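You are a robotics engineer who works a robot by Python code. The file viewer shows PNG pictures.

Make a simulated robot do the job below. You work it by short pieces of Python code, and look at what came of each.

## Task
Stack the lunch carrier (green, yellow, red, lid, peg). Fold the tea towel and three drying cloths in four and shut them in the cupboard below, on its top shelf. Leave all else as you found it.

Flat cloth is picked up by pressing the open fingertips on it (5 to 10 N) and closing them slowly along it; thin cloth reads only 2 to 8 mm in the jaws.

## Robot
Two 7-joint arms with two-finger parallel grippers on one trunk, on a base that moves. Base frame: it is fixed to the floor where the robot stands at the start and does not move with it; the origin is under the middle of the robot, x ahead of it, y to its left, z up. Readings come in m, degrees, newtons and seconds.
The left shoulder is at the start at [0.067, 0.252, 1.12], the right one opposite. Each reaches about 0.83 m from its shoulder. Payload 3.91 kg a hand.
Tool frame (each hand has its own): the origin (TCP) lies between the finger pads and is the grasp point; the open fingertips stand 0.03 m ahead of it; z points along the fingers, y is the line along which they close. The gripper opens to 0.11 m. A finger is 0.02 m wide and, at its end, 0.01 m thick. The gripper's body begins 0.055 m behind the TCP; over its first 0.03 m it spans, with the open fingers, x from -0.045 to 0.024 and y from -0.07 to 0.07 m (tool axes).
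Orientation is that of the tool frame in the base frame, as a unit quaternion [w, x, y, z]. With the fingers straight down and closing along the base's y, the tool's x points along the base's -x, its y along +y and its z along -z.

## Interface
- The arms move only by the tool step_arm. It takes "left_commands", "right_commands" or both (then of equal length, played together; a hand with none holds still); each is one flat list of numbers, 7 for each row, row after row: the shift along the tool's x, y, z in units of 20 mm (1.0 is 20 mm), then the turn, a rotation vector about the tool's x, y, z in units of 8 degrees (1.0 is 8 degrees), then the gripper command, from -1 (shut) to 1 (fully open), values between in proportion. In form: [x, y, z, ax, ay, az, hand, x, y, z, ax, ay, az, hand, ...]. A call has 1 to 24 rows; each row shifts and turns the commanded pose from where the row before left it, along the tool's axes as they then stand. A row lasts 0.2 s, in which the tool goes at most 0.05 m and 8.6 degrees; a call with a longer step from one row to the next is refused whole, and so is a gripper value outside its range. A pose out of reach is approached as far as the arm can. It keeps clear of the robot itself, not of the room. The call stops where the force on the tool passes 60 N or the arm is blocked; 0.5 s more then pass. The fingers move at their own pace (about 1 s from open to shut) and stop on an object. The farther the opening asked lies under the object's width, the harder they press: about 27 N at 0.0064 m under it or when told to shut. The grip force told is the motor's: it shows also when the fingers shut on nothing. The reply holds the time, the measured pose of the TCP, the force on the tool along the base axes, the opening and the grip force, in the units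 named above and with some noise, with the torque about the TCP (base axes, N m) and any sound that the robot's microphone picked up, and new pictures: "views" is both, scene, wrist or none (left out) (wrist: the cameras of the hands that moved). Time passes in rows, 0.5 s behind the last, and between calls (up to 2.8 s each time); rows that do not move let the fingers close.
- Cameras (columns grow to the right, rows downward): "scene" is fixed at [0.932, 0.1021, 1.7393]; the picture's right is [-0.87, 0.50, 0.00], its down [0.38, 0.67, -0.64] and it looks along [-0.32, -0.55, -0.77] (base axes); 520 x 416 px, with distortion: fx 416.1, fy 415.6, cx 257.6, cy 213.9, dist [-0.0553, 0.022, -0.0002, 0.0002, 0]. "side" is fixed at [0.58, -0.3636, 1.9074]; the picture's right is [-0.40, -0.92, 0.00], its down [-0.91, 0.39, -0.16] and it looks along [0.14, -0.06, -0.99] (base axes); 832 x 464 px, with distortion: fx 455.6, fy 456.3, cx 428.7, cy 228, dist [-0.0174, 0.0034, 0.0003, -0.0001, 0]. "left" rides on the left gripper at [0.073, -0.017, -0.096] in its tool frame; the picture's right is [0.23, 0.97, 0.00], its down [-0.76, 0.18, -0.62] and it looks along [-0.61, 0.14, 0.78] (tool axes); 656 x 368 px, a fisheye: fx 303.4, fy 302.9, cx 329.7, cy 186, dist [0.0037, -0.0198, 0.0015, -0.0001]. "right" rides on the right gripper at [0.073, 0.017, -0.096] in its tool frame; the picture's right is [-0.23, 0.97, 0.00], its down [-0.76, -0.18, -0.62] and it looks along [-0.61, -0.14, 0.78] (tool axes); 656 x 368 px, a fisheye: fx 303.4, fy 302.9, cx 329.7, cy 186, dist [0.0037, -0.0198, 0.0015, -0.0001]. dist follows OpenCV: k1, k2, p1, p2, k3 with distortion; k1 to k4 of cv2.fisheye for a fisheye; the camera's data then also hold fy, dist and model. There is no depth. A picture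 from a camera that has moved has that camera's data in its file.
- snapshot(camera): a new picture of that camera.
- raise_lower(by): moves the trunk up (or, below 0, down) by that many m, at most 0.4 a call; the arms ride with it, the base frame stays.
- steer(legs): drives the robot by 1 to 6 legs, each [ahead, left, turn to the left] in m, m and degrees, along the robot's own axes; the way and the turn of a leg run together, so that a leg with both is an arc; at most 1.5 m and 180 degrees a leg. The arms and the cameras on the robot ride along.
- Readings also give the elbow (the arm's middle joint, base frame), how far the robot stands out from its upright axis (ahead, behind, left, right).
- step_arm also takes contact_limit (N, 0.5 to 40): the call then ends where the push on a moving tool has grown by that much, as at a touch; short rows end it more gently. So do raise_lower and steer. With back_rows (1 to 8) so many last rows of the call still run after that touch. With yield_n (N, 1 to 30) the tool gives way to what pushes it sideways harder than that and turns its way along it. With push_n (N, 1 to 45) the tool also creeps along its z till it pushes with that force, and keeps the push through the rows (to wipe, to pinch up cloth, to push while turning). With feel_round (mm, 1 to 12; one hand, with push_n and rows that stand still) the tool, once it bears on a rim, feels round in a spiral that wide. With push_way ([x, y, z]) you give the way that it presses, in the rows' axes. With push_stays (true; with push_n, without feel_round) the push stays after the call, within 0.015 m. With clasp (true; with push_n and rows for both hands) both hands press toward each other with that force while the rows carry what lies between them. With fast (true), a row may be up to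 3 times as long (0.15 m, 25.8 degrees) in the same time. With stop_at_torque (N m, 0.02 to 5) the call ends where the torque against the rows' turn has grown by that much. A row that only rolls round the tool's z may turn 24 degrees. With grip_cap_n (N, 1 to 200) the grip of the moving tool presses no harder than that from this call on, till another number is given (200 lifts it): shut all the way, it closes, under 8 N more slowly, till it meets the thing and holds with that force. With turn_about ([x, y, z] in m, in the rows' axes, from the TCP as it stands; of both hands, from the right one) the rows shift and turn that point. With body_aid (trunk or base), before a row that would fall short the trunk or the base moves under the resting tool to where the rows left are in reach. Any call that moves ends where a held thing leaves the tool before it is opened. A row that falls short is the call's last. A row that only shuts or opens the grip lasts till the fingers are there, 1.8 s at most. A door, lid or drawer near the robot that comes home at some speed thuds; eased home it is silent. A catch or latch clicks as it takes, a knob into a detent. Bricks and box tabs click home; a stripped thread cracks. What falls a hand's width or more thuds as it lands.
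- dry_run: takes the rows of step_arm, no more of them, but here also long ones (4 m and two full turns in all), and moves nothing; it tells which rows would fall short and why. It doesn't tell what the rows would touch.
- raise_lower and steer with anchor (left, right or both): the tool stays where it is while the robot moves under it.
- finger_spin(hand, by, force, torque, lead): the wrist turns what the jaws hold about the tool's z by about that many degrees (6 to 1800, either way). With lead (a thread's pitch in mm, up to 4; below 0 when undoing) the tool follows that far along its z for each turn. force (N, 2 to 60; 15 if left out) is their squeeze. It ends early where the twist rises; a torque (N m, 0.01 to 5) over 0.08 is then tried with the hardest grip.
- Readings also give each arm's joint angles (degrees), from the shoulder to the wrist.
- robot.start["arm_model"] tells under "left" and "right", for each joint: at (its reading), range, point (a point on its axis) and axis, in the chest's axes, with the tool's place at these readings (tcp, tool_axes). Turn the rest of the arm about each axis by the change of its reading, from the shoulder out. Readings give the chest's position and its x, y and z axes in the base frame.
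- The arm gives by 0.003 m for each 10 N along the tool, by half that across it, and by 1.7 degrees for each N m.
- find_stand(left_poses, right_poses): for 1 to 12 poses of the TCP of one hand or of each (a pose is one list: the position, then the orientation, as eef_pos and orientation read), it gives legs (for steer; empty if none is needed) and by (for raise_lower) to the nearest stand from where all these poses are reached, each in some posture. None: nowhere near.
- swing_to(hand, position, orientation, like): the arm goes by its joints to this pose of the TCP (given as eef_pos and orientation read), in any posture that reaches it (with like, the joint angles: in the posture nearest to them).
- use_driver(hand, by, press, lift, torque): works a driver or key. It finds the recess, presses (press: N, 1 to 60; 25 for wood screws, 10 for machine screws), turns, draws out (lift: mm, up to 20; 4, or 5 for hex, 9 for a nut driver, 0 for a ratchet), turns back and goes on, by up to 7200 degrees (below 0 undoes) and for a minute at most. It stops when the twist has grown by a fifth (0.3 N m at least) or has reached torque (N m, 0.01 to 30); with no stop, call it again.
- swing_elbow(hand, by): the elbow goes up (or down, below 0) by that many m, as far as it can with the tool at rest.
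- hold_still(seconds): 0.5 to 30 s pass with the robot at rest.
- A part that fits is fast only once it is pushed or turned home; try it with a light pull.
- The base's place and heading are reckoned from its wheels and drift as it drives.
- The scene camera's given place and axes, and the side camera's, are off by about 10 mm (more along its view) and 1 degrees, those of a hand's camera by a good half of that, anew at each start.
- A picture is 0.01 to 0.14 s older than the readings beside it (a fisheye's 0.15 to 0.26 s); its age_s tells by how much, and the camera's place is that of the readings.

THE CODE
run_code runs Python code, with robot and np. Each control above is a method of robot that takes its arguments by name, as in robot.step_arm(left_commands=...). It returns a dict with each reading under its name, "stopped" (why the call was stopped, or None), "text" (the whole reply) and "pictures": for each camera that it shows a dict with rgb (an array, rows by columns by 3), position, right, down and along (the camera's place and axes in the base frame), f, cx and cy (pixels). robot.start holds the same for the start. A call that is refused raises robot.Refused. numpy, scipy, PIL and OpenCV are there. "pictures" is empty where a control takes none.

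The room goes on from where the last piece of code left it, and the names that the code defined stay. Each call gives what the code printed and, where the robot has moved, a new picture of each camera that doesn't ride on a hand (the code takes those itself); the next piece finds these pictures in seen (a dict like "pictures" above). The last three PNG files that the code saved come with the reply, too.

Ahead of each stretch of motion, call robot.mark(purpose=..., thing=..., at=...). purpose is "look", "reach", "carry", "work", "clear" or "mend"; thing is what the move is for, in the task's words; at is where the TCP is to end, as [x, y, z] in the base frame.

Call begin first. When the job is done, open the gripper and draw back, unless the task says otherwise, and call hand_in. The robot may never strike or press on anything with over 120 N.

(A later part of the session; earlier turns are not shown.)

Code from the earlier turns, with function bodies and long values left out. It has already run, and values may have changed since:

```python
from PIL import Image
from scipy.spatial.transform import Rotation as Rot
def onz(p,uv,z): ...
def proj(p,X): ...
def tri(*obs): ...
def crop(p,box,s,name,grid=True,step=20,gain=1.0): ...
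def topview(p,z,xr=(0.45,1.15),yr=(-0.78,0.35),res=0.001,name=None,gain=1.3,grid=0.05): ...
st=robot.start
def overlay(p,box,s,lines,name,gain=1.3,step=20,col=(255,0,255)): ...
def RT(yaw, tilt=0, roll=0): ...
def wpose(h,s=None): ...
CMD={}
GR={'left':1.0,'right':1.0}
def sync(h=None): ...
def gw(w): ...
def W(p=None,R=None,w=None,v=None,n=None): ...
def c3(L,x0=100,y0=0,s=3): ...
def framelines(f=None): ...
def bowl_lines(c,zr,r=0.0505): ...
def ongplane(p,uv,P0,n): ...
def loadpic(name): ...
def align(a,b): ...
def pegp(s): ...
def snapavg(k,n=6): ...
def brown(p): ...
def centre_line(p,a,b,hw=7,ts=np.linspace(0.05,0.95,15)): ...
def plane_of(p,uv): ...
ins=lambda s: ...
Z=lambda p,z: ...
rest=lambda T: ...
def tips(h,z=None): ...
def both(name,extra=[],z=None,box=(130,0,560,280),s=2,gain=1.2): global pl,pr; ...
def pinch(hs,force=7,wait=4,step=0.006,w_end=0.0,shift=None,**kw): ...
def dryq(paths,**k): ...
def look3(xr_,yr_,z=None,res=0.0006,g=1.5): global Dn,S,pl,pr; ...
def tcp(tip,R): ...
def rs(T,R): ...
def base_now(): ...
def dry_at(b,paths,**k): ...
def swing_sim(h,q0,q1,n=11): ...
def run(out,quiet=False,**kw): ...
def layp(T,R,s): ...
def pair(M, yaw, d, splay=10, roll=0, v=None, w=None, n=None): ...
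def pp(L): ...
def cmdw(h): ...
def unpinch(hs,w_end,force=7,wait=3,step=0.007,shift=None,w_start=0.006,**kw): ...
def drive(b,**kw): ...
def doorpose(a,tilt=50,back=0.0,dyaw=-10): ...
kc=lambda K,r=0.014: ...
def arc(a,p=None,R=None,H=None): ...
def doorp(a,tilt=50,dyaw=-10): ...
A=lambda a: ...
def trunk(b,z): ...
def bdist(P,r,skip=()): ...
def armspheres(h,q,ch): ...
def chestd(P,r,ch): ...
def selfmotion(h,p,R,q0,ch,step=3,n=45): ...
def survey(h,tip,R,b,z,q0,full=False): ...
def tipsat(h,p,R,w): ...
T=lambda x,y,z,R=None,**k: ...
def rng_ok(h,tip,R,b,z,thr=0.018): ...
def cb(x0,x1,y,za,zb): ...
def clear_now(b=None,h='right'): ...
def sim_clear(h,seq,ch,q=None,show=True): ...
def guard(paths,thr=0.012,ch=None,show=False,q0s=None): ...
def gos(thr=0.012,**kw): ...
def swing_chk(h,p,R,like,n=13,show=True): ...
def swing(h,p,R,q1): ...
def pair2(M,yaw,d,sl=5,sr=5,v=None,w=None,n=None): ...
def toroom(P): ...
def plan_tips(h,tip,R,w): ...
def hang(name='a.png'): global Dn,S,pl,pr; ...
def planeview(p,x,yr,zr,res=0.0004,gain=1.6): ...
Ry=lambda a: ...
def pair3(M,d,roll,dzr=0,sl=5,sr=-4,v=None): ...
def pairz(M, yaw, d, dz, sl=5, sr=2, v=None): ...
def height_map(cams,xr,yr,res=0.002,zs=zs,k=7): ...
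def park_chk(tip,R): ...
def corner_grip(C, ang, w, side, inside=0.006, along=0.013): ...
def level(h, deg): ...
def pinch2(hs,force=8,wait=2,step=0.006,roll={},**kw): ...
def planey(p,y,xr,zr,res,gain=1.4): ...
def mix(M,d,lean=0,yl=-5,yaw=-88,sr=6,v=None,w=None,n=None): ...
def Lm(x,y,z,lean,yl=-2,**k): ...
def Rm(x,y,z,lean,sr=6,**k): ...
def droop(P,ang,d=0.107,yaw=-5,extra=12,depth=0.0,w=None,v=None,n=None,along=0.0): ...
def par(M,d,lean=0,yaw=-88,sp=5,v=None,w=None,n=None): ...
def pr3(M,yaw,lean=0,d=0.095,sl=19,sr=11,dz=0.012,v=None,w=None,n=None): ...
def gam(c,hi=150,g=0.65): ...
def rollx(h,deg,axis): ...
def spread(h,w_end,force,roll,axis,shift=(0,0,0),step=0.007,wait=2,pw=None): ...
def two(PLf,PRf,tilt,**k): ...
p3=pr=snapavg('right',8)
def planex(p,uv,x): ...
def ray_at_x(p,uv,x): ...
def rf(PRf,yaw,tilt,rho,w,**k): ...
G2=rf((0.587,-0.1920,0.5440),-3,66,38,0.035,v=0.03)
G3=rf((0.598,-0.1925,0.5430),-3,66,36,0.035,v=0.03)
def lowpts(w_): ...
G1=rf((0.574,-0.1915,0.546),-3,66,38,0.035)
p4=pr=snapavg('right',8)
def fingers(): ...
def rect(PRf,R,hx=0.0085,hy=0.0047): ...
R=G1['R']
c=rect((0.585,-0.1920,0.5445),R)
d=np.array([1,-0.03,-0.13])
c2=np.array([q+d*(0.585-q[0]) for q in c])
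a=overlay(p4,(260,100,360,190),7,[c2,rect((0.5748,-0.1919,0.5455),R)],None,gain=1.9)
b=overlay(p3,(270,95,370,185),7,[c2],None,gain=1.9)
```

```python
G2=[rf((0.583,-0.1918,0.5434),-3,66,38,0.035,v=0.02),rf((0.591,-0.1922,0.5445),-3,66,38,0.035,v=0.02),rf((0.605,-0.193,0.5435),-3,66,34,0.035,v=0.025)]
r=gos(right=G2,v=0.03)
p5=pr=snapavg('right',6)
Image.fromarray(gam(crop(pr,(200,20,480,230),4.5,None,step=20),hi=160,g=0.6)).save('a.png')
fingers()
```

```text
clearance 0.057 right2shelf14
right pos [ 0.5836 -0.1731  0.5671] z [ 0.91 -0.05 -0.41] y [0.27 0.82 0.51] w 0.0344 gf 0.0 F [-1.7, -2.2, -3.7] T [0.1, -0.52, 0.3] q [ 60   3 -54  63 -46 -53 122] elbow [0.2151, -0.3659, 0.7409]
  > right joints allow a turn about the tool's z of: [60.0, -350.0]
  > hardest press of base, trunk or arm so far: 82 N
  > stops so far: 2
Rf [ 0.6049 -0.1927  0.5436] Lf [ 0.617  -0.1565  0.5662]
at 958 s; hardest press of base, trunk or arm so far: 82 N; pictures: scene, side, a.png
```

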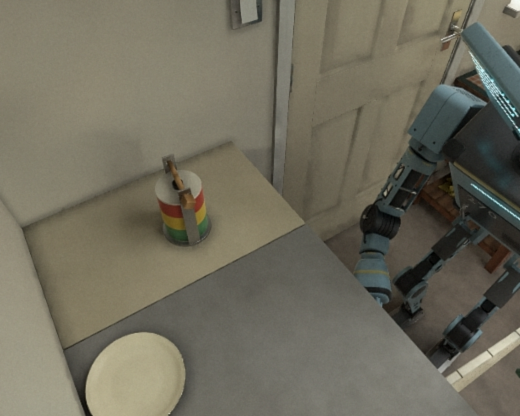

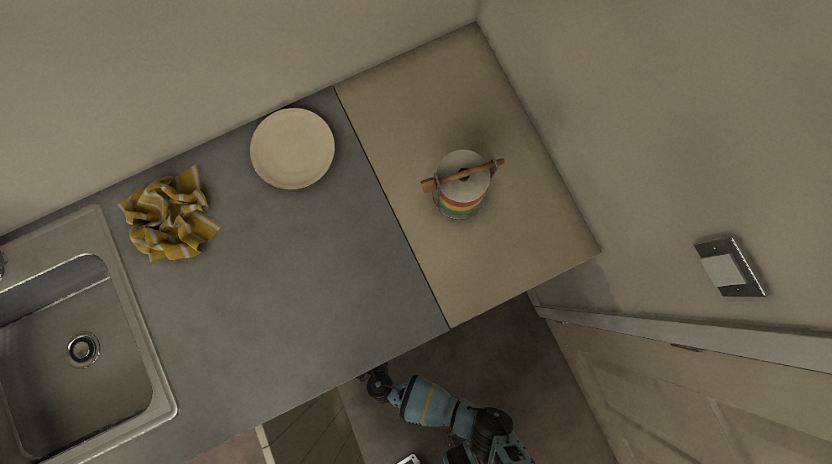

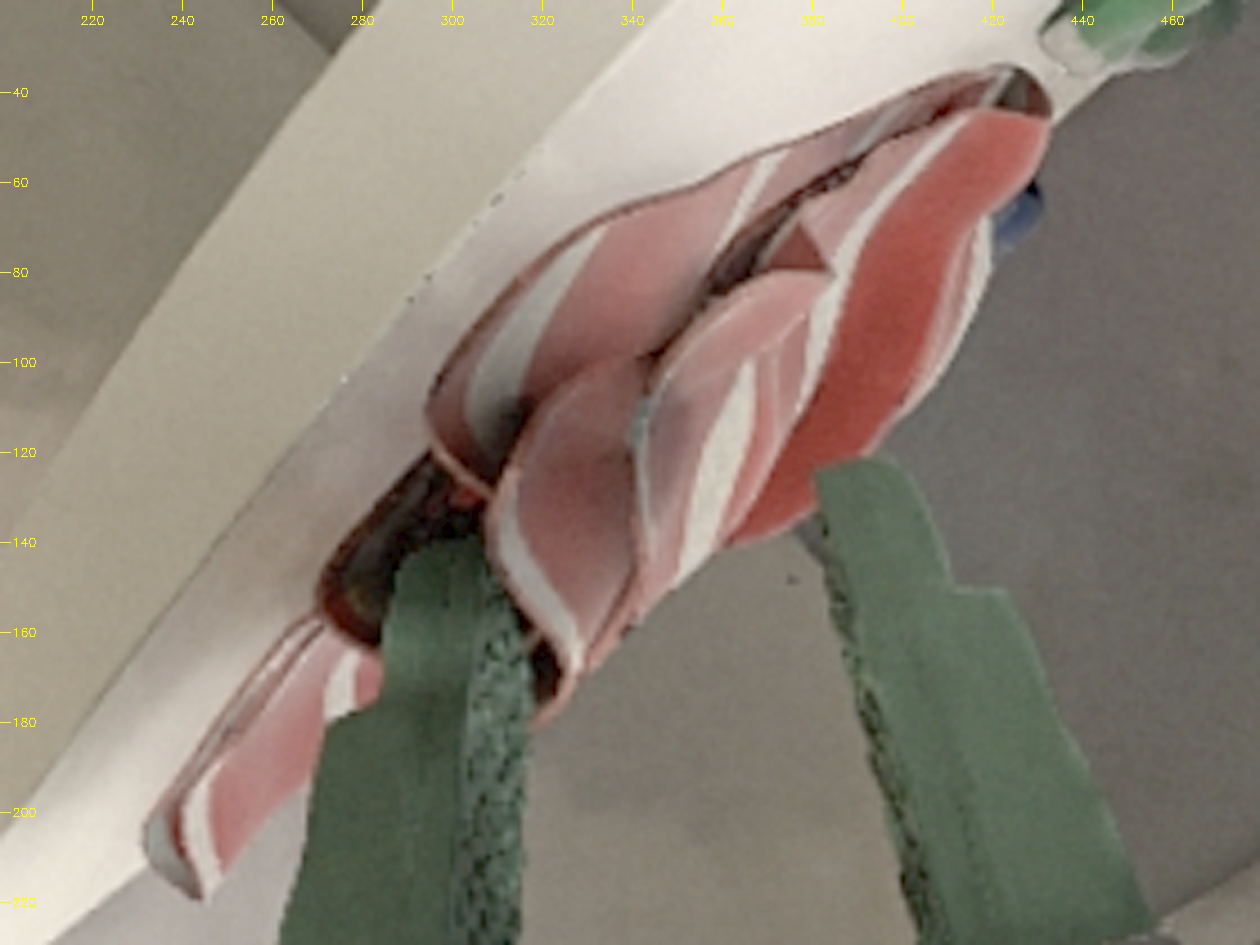

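```python
LM={'BC':(0.5831,-0.1812,0.5345),'loop':(0.5908,-0.207,0.5333),'L3c':(0.5631,-0.1397,0.5304),'L2c':(0.5759,-0.1619,0.5332),'L1c':(0.5863,-0.1445,0.5433),'top':(0.6214,-0.2868,0.5439),'arch':(0.5833,-0.1942,0.5522)}
for k,v in LM.items(): print(k,proj(p5,np.array([v]))[0].round(1))
print('L3c',onz(p5,(333,67),0.528),'L2c',onz(p5,(342,98),0.533),'loop',onz(p5,(271,152),0.533),'top',onz(p5,(244,219),0.5439))
p5=snapavg('right',12)
Image.fromarray(gam(crop(p5,(250,90,370,200),10,None,step=10),hi=130,g=0.5)).save('a.png')
```

```text
BC [285.5 135.6]
loop [260.5 163.9]
L3c [327.1  57.3]
L2c [304.9 105. ]
L1c [362.5  90. ]
top [235.2 226.3]
arch [295.4 183.3]
L3c [ 0.5897 -0.1475  0.528 ] L2c [ 0.6424 -0.1705  0.533 ] loop [ 0.5923 -0.1986  0.533 ] top [ 0.6359 -0.2897  0.5439]
at 958 s; hardest press of base, trunk or arm so far: 82 N; pictures: a.png
```

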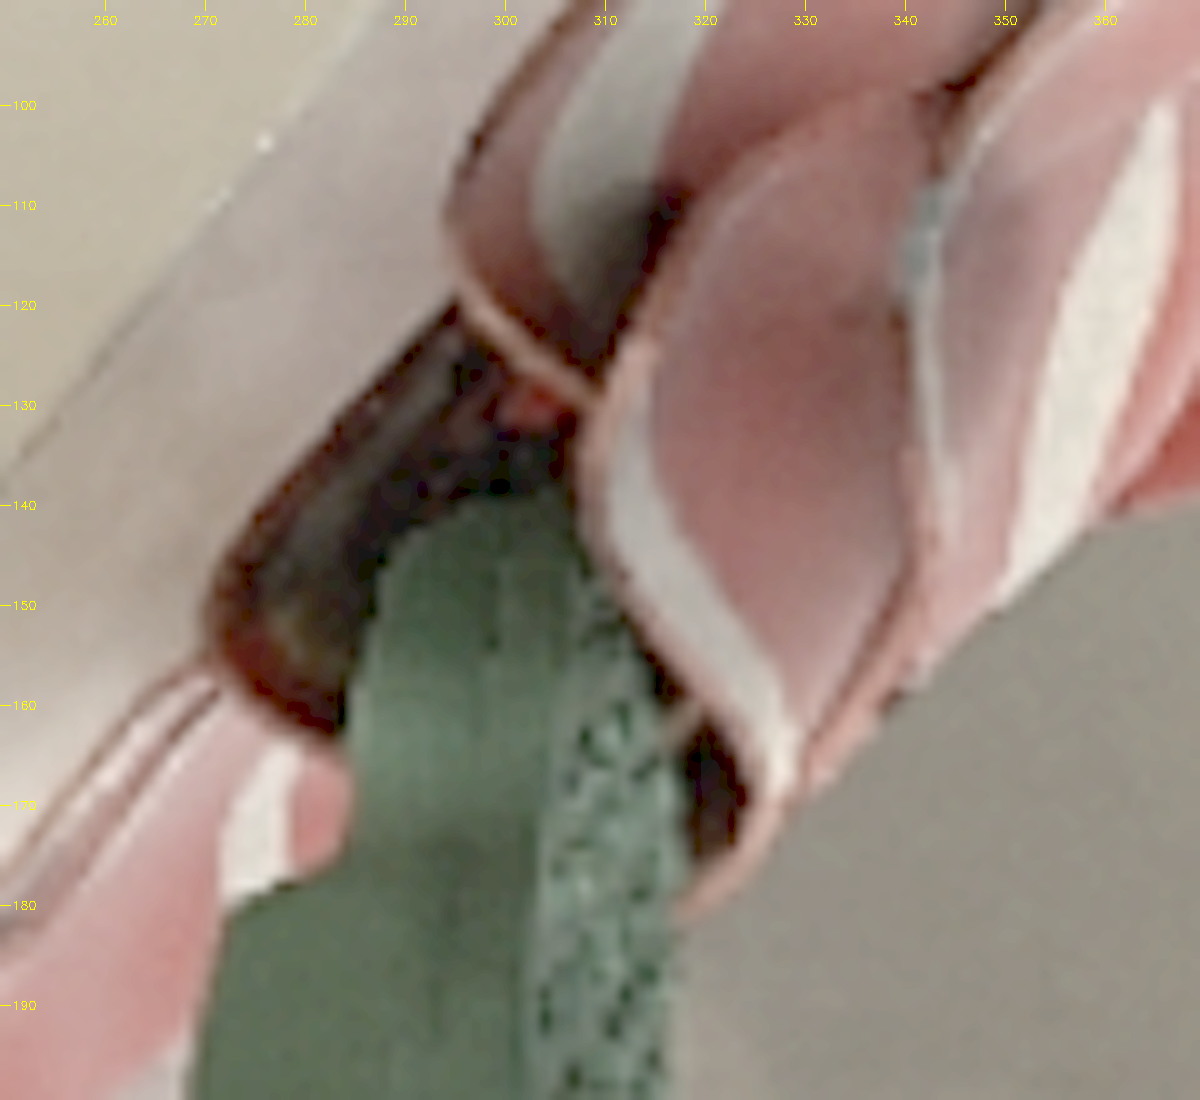

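```python
G4=[rf((0.602,-0.193,0.5445),-8,62,10,0.036,v=0.03)]
print(dryq(dict(right=G4)))
r=gos(right=G4,v=0.05)
p6=pr=snapavg('right',10)
Image.fromarray(gam(crop(pr,(200,40,480,220),4.5,None,step=20),hi=150,g=0.55)).save('a.png')
fingers(); print(pr['position'])
```

```text
every row is in reach
clearance 0.064 right0shelf14
right pos [ 0.5811 -0.1671  0.5618] z [ 0.87 -0.13 -0.47] y [0.22 0.96 0.15] w 0.0344 gf 0.1 F [-1.5, -2.1, -3.7] T [0.08, -0.52, 0.29] q [ 64   1 -59  59 -39 -59 100] elbow [0.2299, -0.353, 0.751]
  > right joints allow a turn about the tool's z of: [90.0, -320.0]
  > hardest press of base, trunk or arm so far: 82 N
  > stops so far: 2
Rf [ 0.6024 -0.1923  0.5443] Lf [ 0.6123 -0.1495  0.5512]
[ 0.4637 -0.1275  0.5428]
at 959 s; hardest press of base, trunk or arm so far: 82 N; pictures: scene, side, a.png
```

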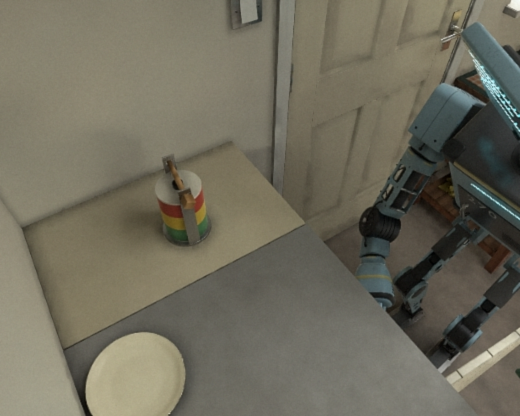

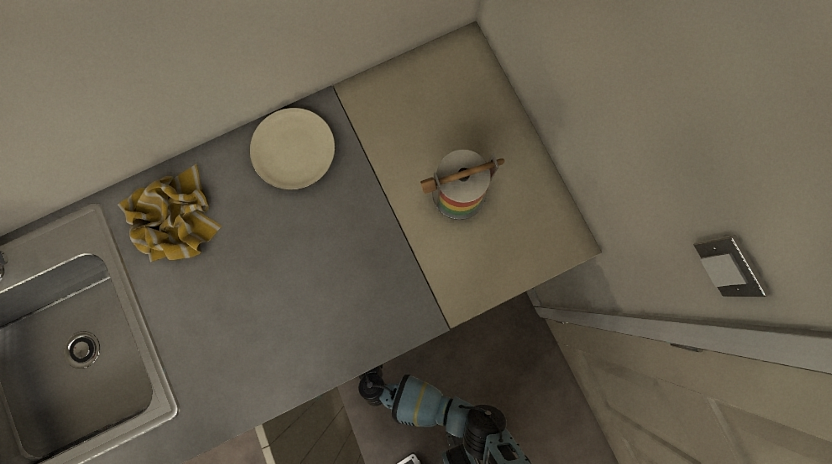

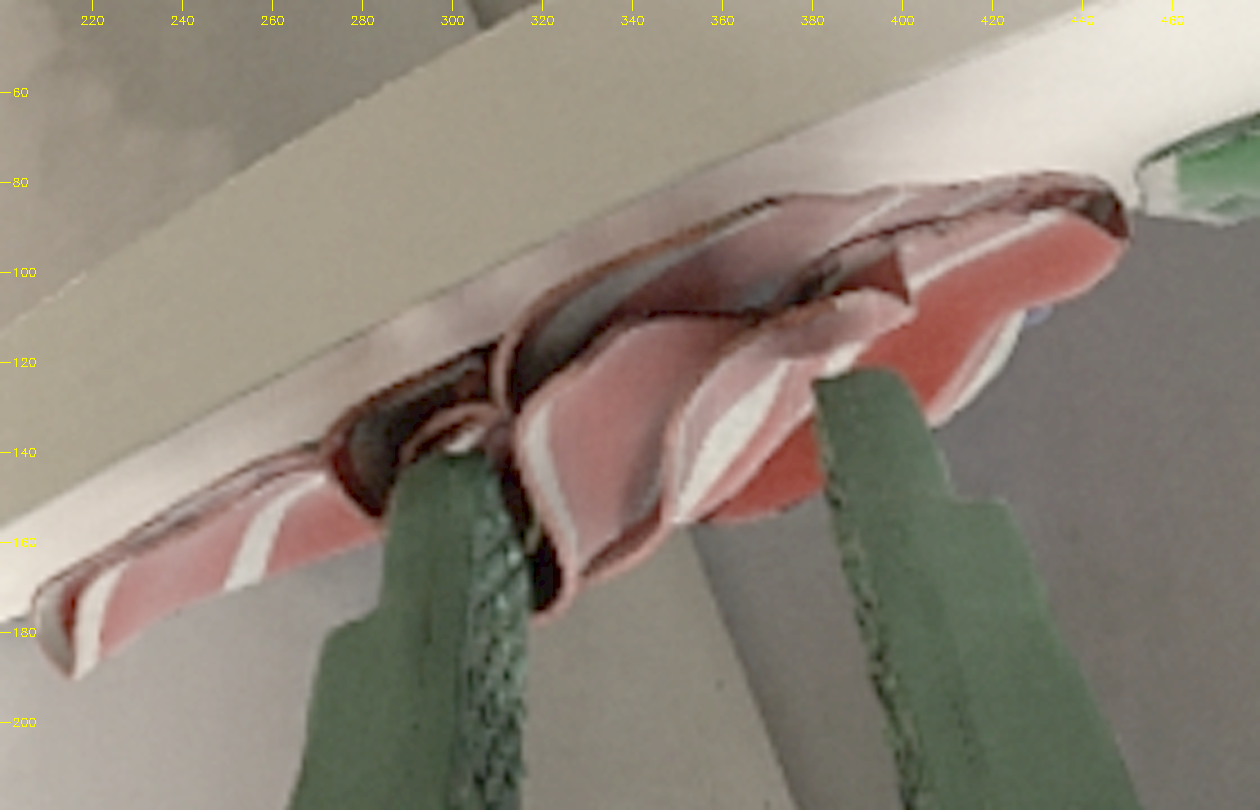

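```python
for nm,a,b in [('L3corner',(370,84),(333,67)),('L3stripe2',(398,82),(371,53)),('L1corner',(402,107),(384,79)),('L1edge',(398,94),(378,69)),('toploop',(216,190),(244,219)),('looptip',(272,139),(271,152)),('D-left',(308,115),(295,120)),('L3knee',(310,122),(294,111)),('L2knee',(314,136),(308,138))]:
    print(nm,tri((p6,a),(p5,b)))
for u in [(276,133),(290,123),(306,116)]: print('D edge',onz(p6,u,0.5245))
Image.fromarray(gam(crop(p6,(255,100,345,190),12,None,step=10),hi=130,g=0.5)).save('a.png')
```

```text
L3corner (array([ 0.5928, -0.1478,  0.5266]), [0.0009, 0.0009])
L3stripe2 (array([ 0.6485, -0.1398,  0.5244]), [0.0009, 0.0009])
L1corner (array([ 0.635 , -0.1424,  0.5406]), [0.0019, 0.0019])
L1edge (array([ 0.6503, -0.1432,  0.5324]), [0.0023, 0.0023])
toploop (array([ 0.6183, -0.2712,  0.545 ]), [0.0001, 0.0001])
looptip (array([ 0.6072, -0.2089,  0.5304]), [0.0001, 0.0001])
D-left (array([ 0.6122, -0.187 ,  0.5267]), [0.0009, 0.0009])
L3knee (array([ 0.5845, -0.1735,  0.531 ]), [0.0025, 0.0025])
L2knee (array([ 0.6092, -0.187 ,  0.5384]), [0.001, 0.001])
D edge [ 0.6465 -0.2267  0.5245]
D edge [ 0.6258 -0.2043  0.5245]
D edge [ 0.6259 -0.1933  0.5245]
at 959 s; hardest press of base, trunk or arm so far: 82 N; pictures: a.png
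```

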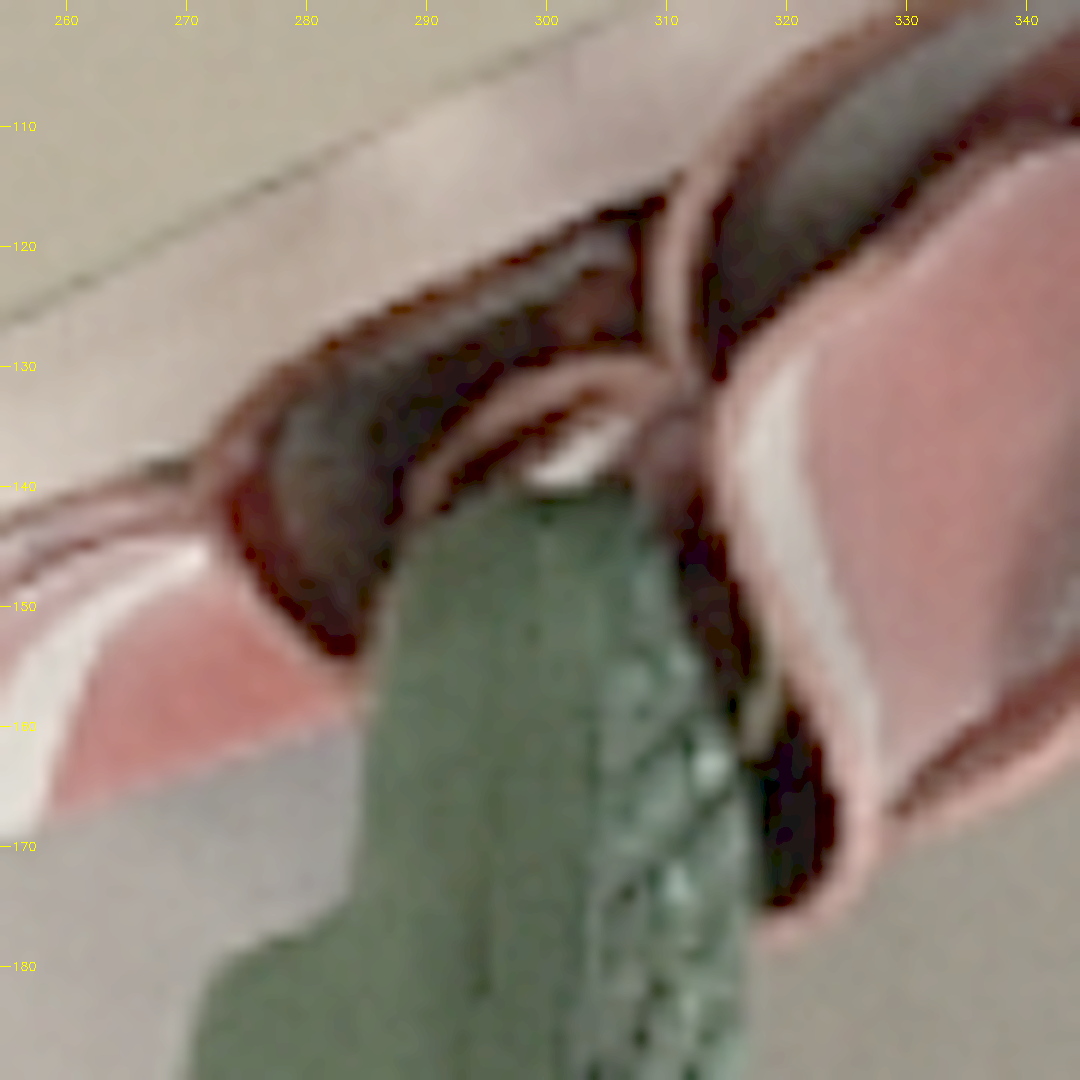

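```python
K1=two((0.632,-0.153,0.557),(0.599,-0.195,0.547),58)
K2=two((0.634,-0.153,0.540),(0.599,-0.197,0.548),58)
K3=two((0.634,-0.153,0.538),(0.627,-0.200,0.546),58)
K5=two((0.634,-0.153,0.538),(0.648,-0.271,0.538),58)
print(dryq(dict(right=[K1,K2,K3,K5]))); print(guard(dict(right=[K1,K2,K3,K5]),-1,show=True))
for K in (K1,K2,K3,K5): print(K['R'][:,2].round(2),round(K['w'],3),lowpts(K)[2:].tolist(), (K['p']+K['R']@np.array([0.073,0.017,-0.096])).round(3))
```

```text
right hand would fall short: row 6, 7, 8 (row 6: the arm would meet the robot's body; short by 0.002 m and 4.0 degrees; another posture of the arm reaches the last pose)
   right 0 [ 0.594 -0.161  0.568] min 0.042 shelf12 [ 72 -13 -50  36 -40 -71 113] elbow [ 0.25 -0.27  0.79] err 0.000
   right 1 [ 0.598 -0.157  0.56 ] min 0.039 shelf12 [ 81 -22 -49  12 -37 -70 104] elbow [ 0.27 -0.22  0.84] err 0.015
   right 2 [ 0.606 -0.17   0.558] min 0.048 shelf12 [ 67  -1 -54  51 -35 -59  78] elbow [ 0.25 -0.34  0.76] err 0.000
   right 3 [ 0.616 -0.215  0.554] min 0.038 rwall14 [ 64  14 -54  64 -24 -39  72] elbow [ 0.24 -0.43  0.76] err 0.000
(np.float64(0.03775918532692462), 'right3rwall14')
[ 0.73 -0.45 -0.52] 0.044 [[0.504, -0.179, 0.563], [0.589, -0.071, 0.589]] [ 0.511 -0.072  0.56 ]
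[ 0.62 -0.59 -0.52] 0.047 [[0.509, -0.174, 0.578], [0.595, -0.065, 0.559]] [ 0.514 -0.071  0.546]
[ 0.83 -0.21 -0.52] 0.038 [[0.537, -0.228, 0.578], [0.557, -0.092, 0.555]] [ 0.489 -0.138  0.544]
[ 0.84  0.1  -0.53] 0.109 [[0.565, -0.292, 0.563], [0.549, -0.152, 0.563]] [ 0.494 -0.212  0.543]
at 959 s; hardest press of base, trunk or arm so far: 82 N; pictures: scene, side
```

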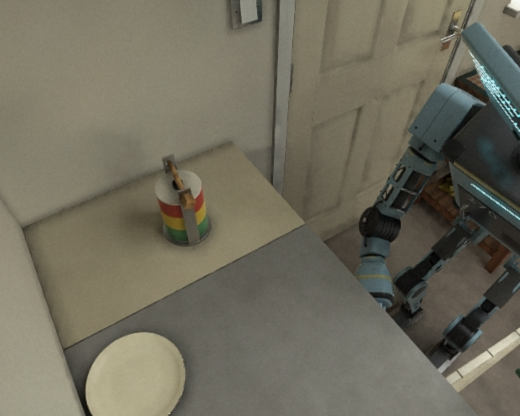

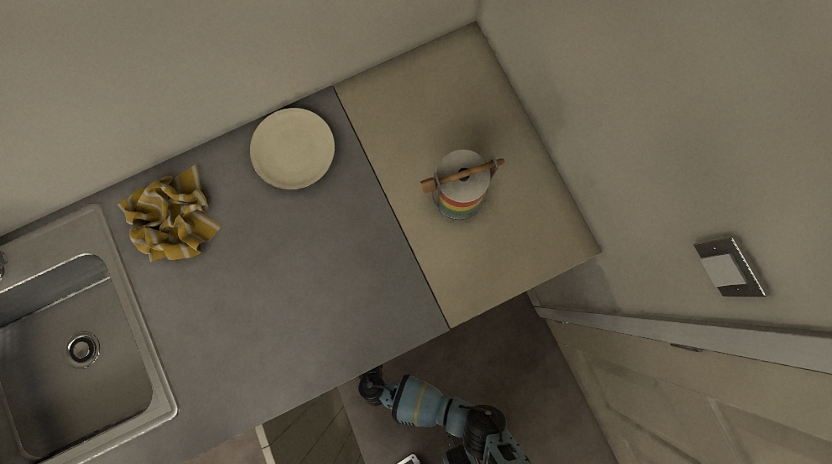

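```python
K1=two((0.618,-0.152,0.549),(0.602,-0.196,0.546),58)
K2=two((0.620,-0.152,0.5395),(0.603,-0.198,0.547),58,v=0.03)
K3=two((0.620,-0.152,0.538),(0.629,-0.200,0.546),58,v=0.03)
print(dryq(dict(right=[K1,K2,K3])))
r=gos(right=[K1,K2],v=0.04)
F0=np.array(st['right_ft_force']); T0=np.array(st['right_torque'])
pw=list(map(float,K2['R'].T@[0,0,-1.]))
r=run({'right':[(*CMD['right'],GR['right'])]*5},push_n=4,push_way=pw)
print(np.array(st['right_ft_force'])-F0,np.array(st['right_torque'])-T0); fingers()
p7=pr=snapavg('right',6)
Image.fromarray(gam(crop(pr,(200,40,480,220),4.5,None,step=20),hi=150,g=0.55)).save('a.png')
```

```text
every row is in reach
clearance 0.053 right1shelf13
right pos [ 0.5889 -0.1647  0.5582] z [ 0.77 -0.37 -0.53] y [ 0.34  0.93 -0.15] w 0.0405 gf 0.1 F [-0.9, -2.7, -2.8] T [0.03, -0.4, 0.33] q [ 71 -10 -57  40 -36 -69  89] elbow [0.2501, -0.286, 0.7833]
  > right joints allow a turn about the tool's z of: [90.0, -290.0]
  > hardest press of base, trunk or arm so far: 82 N
  > stops so far: 2
right pos [ 0.5893 -0.1632  0.5555] z [ 0.78 -0.37 -0.51] y [ 0.34  0.93 -0.15] w 0.0398 gf 0.1 F [-1.9, -3.0, 4.3] T [0.13, -0.55, 0.36] q [ 71 -11 -58  38 -36 -68  91] elbow [0.25, -0.2809, 0.785]
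  > left_mean force: [-0.19, -1.41, -0.18]
  > right_mean force: [-1.54, -3.06, 2.82]
  > right joints allow a turn about the tool's z of: [80.0, -280.0]
  > hardest press of base, trunk or arm so far: 82 N
  > stops so far: 2
[-1.  -0.3  7.1] [ 0.1  -0.15  0.03]
Rf [ 0.604  -0.1973  0.5437] Lf [ 0.621  -0.1511  0.5364]
at 963 s; hardest press of base, trunk or arm so far: 82 N; pictures: scene, side, a.png
```

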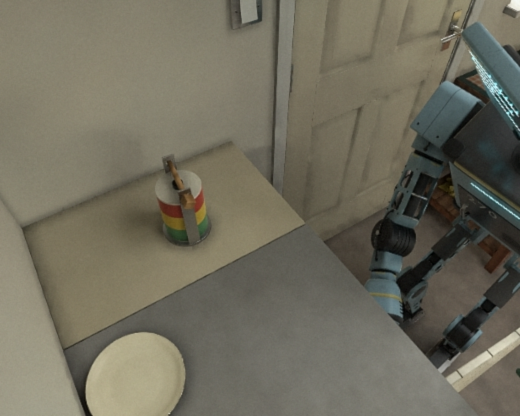

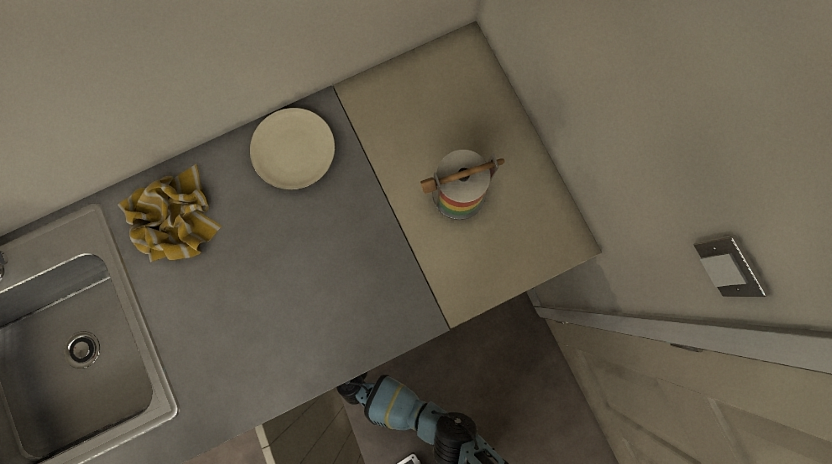

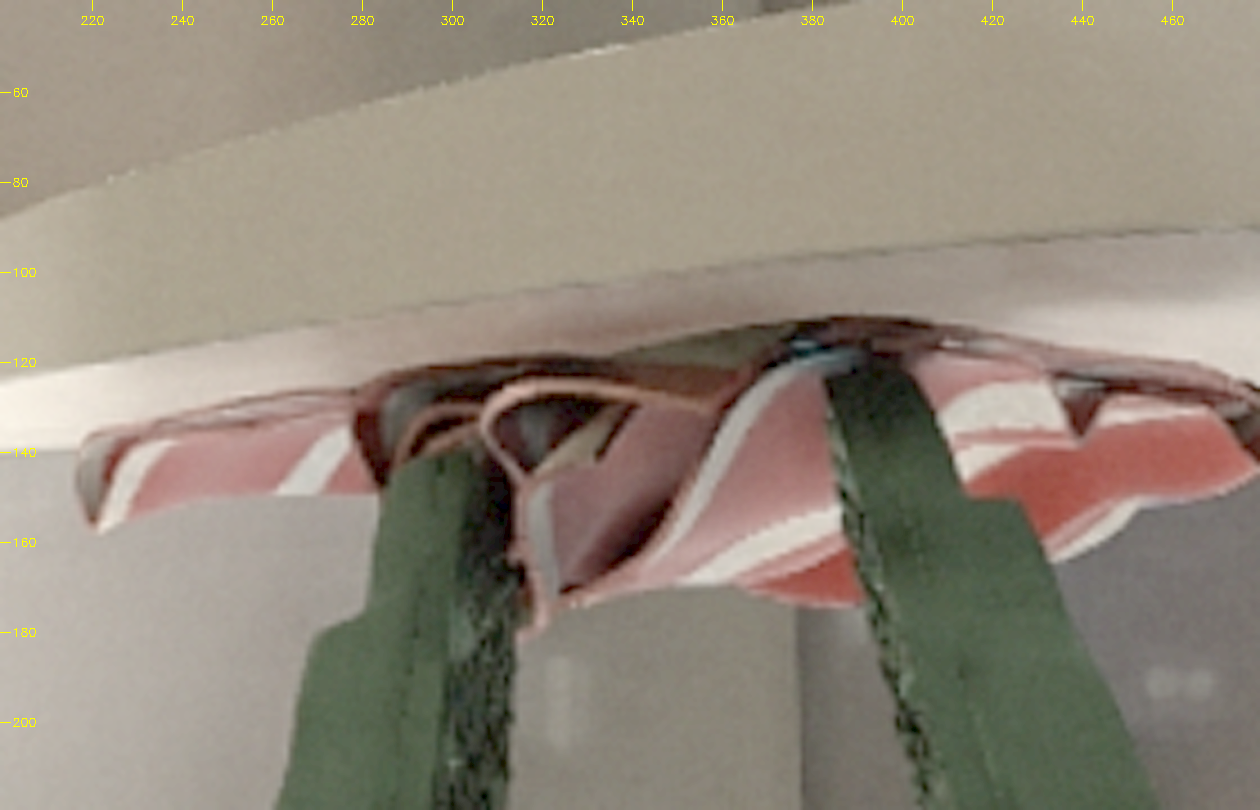

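```python
def cmdfing(h='right'):
    p,R=CMD[h]; w=(GR[h]+1)*0.055; tip=p+0.03*R[:,2]; y=R[:,1]
    f=np.cross(y,[0,0,1.]); f/=np.linalg.norm(f)
    return tip+(w/2+0.005)*y, tip-(w/2+0.005)*y, np.degrees(np.arcsin(np.clip(R[:,2]@f,-1,1)))
def walk(steps,force,h='right'):
    # steps: (dLf,dRf,n): shifts of the two fingertips in told base axes
    Lf,Rf,tl=cmdfing(h); L=[(*CMD[h],GR[h])]
    for dl,dr,n in steps:
        for k in range(n):
            Lf=Lf+np.array(dl)/n; Rf=Rf+np.array(dr)/n; w_=two(Lf,Rf,tl); L.append((w_['p'],w_['R'],gw(min(w_['w'],0.11))))
    L.append(L[-1])
    if force: r=run({h:L},push_n=force,push_way=list(map(float,L[0][1].T@[0,0,-1.])))
    else: r=run({h:L})
    fingers(); return r
print(cmdfing())
r=walk([((0,0,0),(0.026,-0.003,0.0005),8)],4)
print(np.array(st['right_ft_force'])-F0,np.array(st['right_torque'])-T0)
p8=pr=snapavg('right',6)
Image.fromarray(gam(crop(pr,(170,40,490,220),4,None,step=20),hi=150,g=0.55)).save('a.png')
```

```text
(array([ 0.6178, -0.131 ,  0.5364]), array([ 0.6011, -0.1772,  0.5437]), np.float64(58.637493270107676))
right pos [ 0.5997 -0.178   0.5561] z [ 0.85  0.07 -0.52] y [-0.17  0.97 -0.15] w 0.0405 gf 0.1 F [-2.7, -1.6, 3.8] T [0.33, -0.68, 0.2] q [ 66   9 -62  63 -27 -46  71] elbow [0.2451, -0.394, 0.7591]
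  > right joints allow a turn about the tool's z of: [140.0, -300.0]
  > hardest press of base, trunk or arm so far: 82 N
  > stops so far: 2
Rf [ 0.6297 -0.2004  0.5442] Lf [ 0.6208 -0.1512  0.5368]
[-1.8  1.1  6.6] [ 0.3  -0.28 -0.13]
at 965 s; hardest press of base, trunk or arm so far: 82 N; pictures: scene, side, a.png
```

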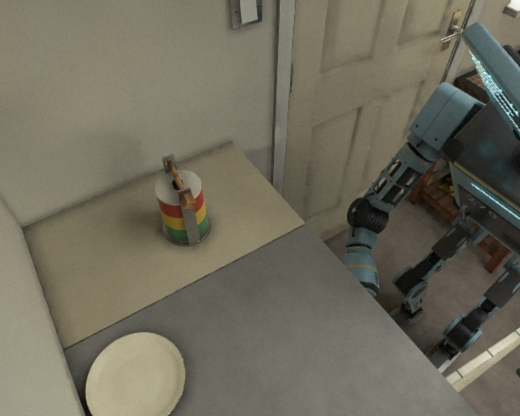

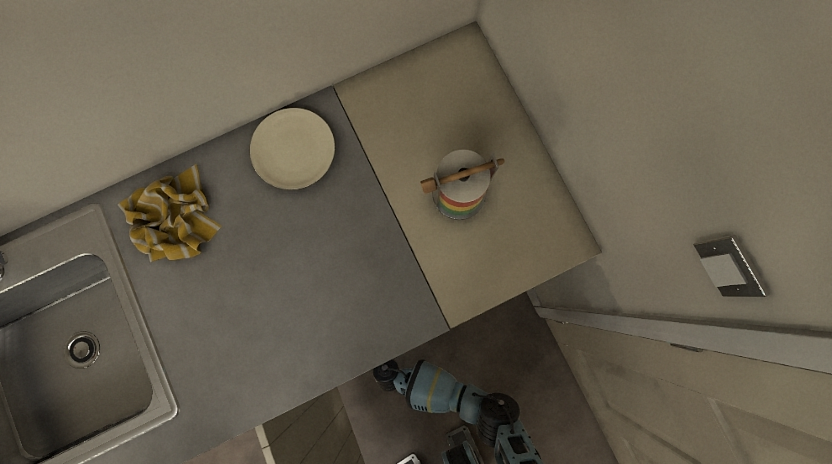

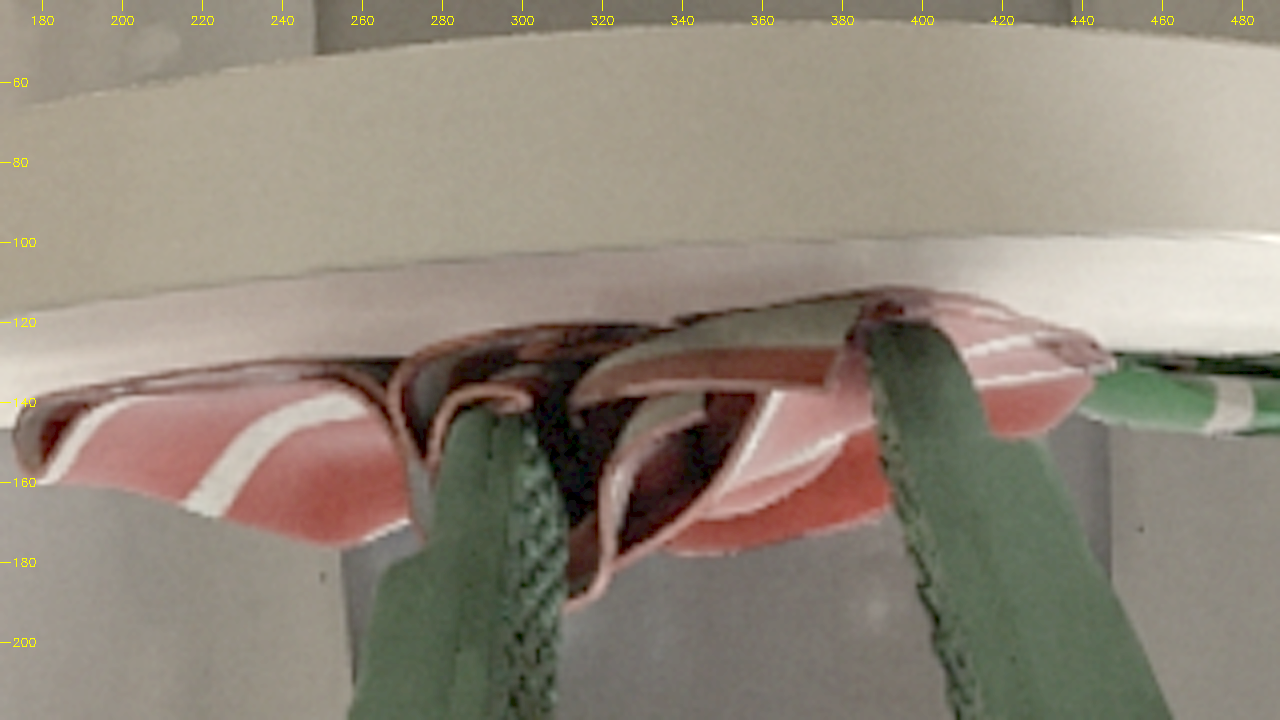

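```python
r=walk([((-0.018,0,0),(-0.041,0.003,-0.001),9)],4)
sync()
p,R=wpose('right'); tip=p+0.03*R[:,2]
PO=[T(tip[0]-0.004,tip[1],tip[2]+0.003,R,v=0.03),T(tip[0]-0.03,tip[1]+0.004,tip[2]+0.008,R,v=0.05),T(0.565,-0.17,0.595,RT(0,43),w=0.02)]
r=gos(right=PO,v=0.1)
p9=pr=snapavg('right',8)
Image.fromarray(gam(crop(pr,(150,0,510,220),3.6,None,step=20))).save('a.png')
Image.fromarray(gam(topview(pr,0.531,(0.54,0.82),(-0.35,0.0),0.0004,None,gain=1.0))).save('b.png')
```

```text
right pos [ 0.5724 -0.1646  0.5546] z [ 0.8  -0.31 -0.52] y [ 0.29  0.95 -0.13] w 0.0375 gf 0.0 F [0.3, -2.5, 4.2] T [0.17, -0.61, 0.34] q [ 66  -7 -56  50 -39 -68  86] elbow [0.2319, -0.308, 0.7621]
  > right joints allow a turn about the tool's z of: [90.0, -300.0]
  > hardest press of base, trunk or arm so far: 82 N
  > stops so far: 2
Rf [ 0.5896 -0.1964  0.5421] Lf [ 0.6031 -0.1513  0.536 ]
clearance 0.058 right0shelf13
right pos [ 0.5441 -0.1716  0.6131] z [ 0.67 -0.01 -0.74] y [ 0.01  1.   -0.01] w 0.0202 gf 0.1 F [-1.5, -1.8, -3.1] T [0.17, -0.42, 0.18] q [ 60   7 -48  85 -11 -73  56] elbow [0.2187, -0.39, 0.7421]
  > right joints allow a turn about the tool's z of: [90.0, -300.0]
  > hardest press of base, trunk or arm so far: 82 N
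  > stops so far: 2
at 970 s; hardest press of base, trunk or arm so far: 82 N; pictures: scene, side, a.png, b.png
```

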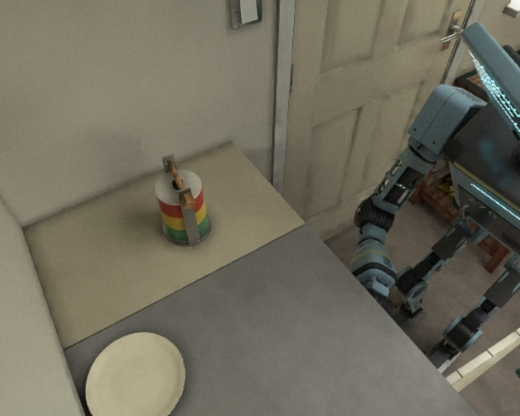

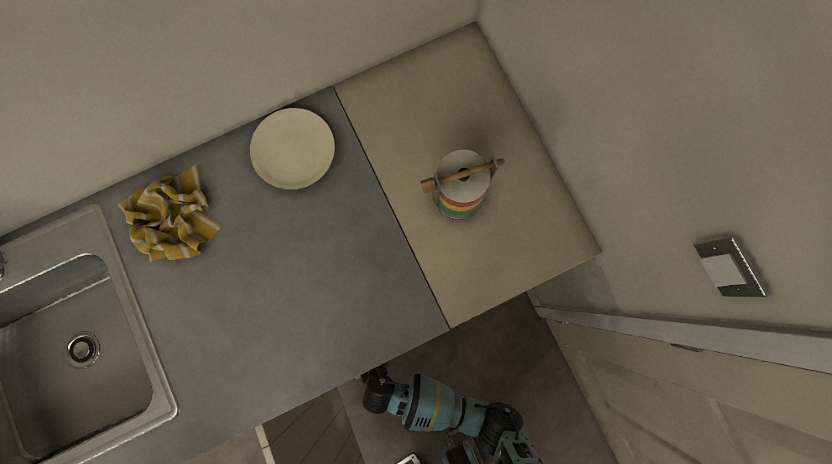

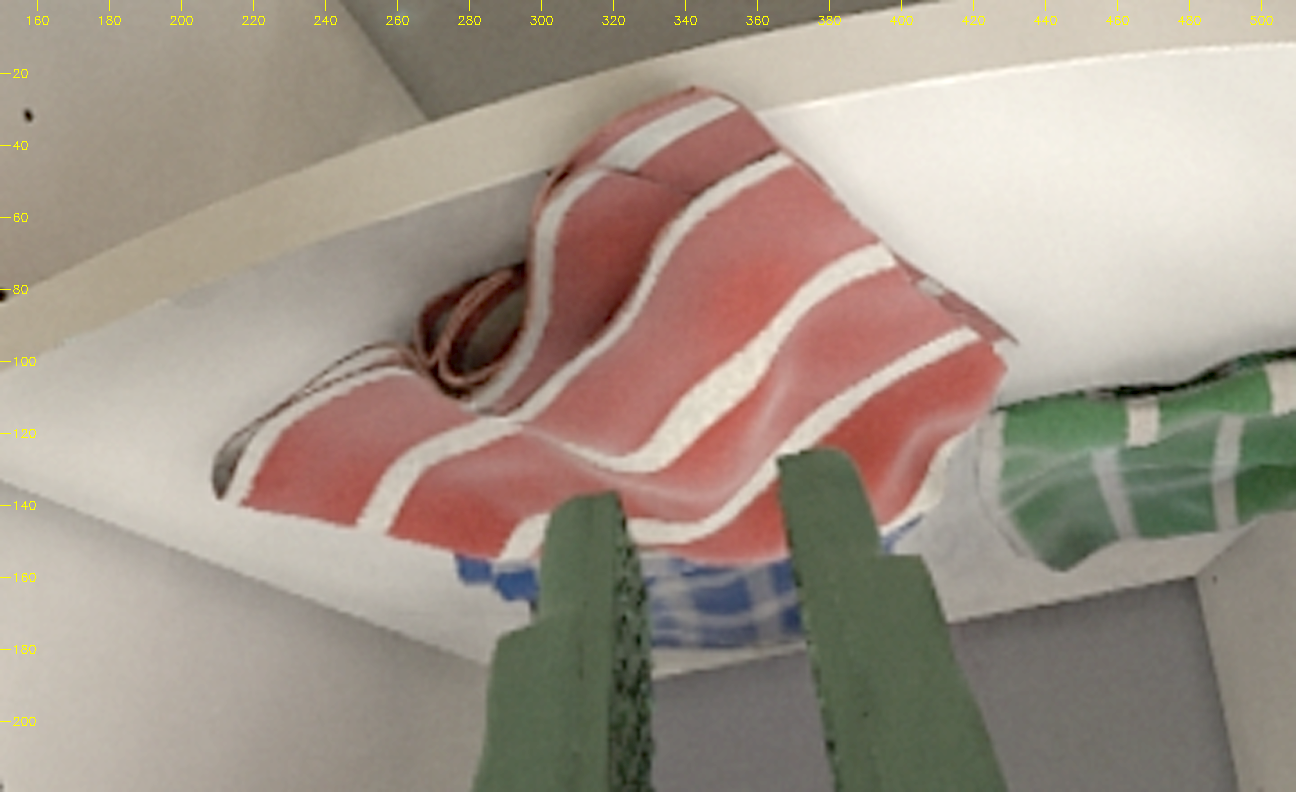

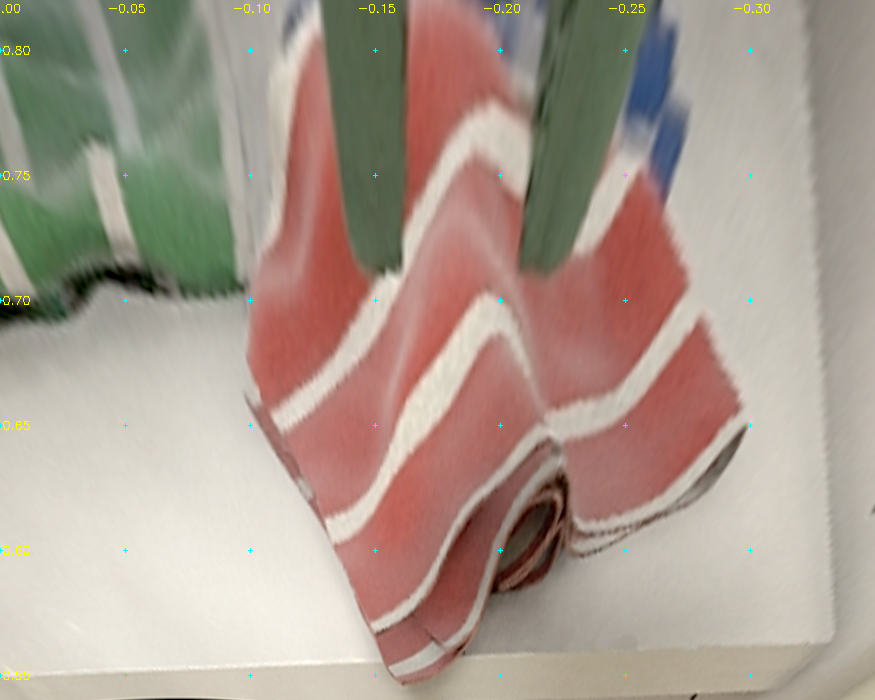

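```python
e=np.array([np.sin(np.radians(27)),-np.cos(np.radians(27)),0])
A0=np.array([0.599,-0.149,0.0])
def I(s,zl,dz=0.001,tl=45,**k): return two(A0+[0,0,zl],A0+s*e+[0,0,zl+dz],tl,**k)
tp=plan_tips('right',A0+0.009*e+[0,0,0.537],I(0.018,0.537)['R'],0.008)
overlay(p9,(150,0,510,220),3.6,[np.array(t) for t in tp]+[[A0+[-0.005,0,0.529],A0+0.12*e+[-0.005,0,0.529]]],'a.png',gain=1.5)
Q=[I(0.018,0.565,0),I(0.018,0.54,0),I(0.07,0.536),I(0.12,0.536)]
print(dryq(dict(right=Q))); print(guard(dict(right=Q),-1,show=True)); print(lowpts(Q[-1]))
```

```text
every row is in reach
   right 0 [ 0.584 -0.167  0.586] min 0.066 rwall8 [ 66  17 -53  76  14 -45  31] elbow [ 0.25 -0.44  0.77] err 0.000
   right 1 [ 0.584 -0.167  0.561] min 0.067 rwall8 [ 66  16 -54  71  13 -41  31] elbow [ 0.25 -0.44  0.76] err 0.000
   right 2 [ 0.596 -0.19   0.558] min 0.044 rwall10 [ 67  18 -54  70  15 -38  29] elbow [ 0.25 -0.45  0.77] err 0.000
   right 3 [ 0.607 -0.212  0.558] min 0.018 rwall10 [ 68  20 -54  68  20 -36  27] elbow [ 0.26 -0.46  0.78] err 0.000
(np.float64(0.01840738432547981), 'right3rwall10')
[[ 0.632 -0.277  0.629]
 [ 0.569 -0.152  0.628]
 [ 0.589 -0.299  0.58 ]
 [ 0.526 -0.175  0.579]]
at 970 s; hardest press of base, trunk or arm so far: 82 N; pictures: scene, side, a.png
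```

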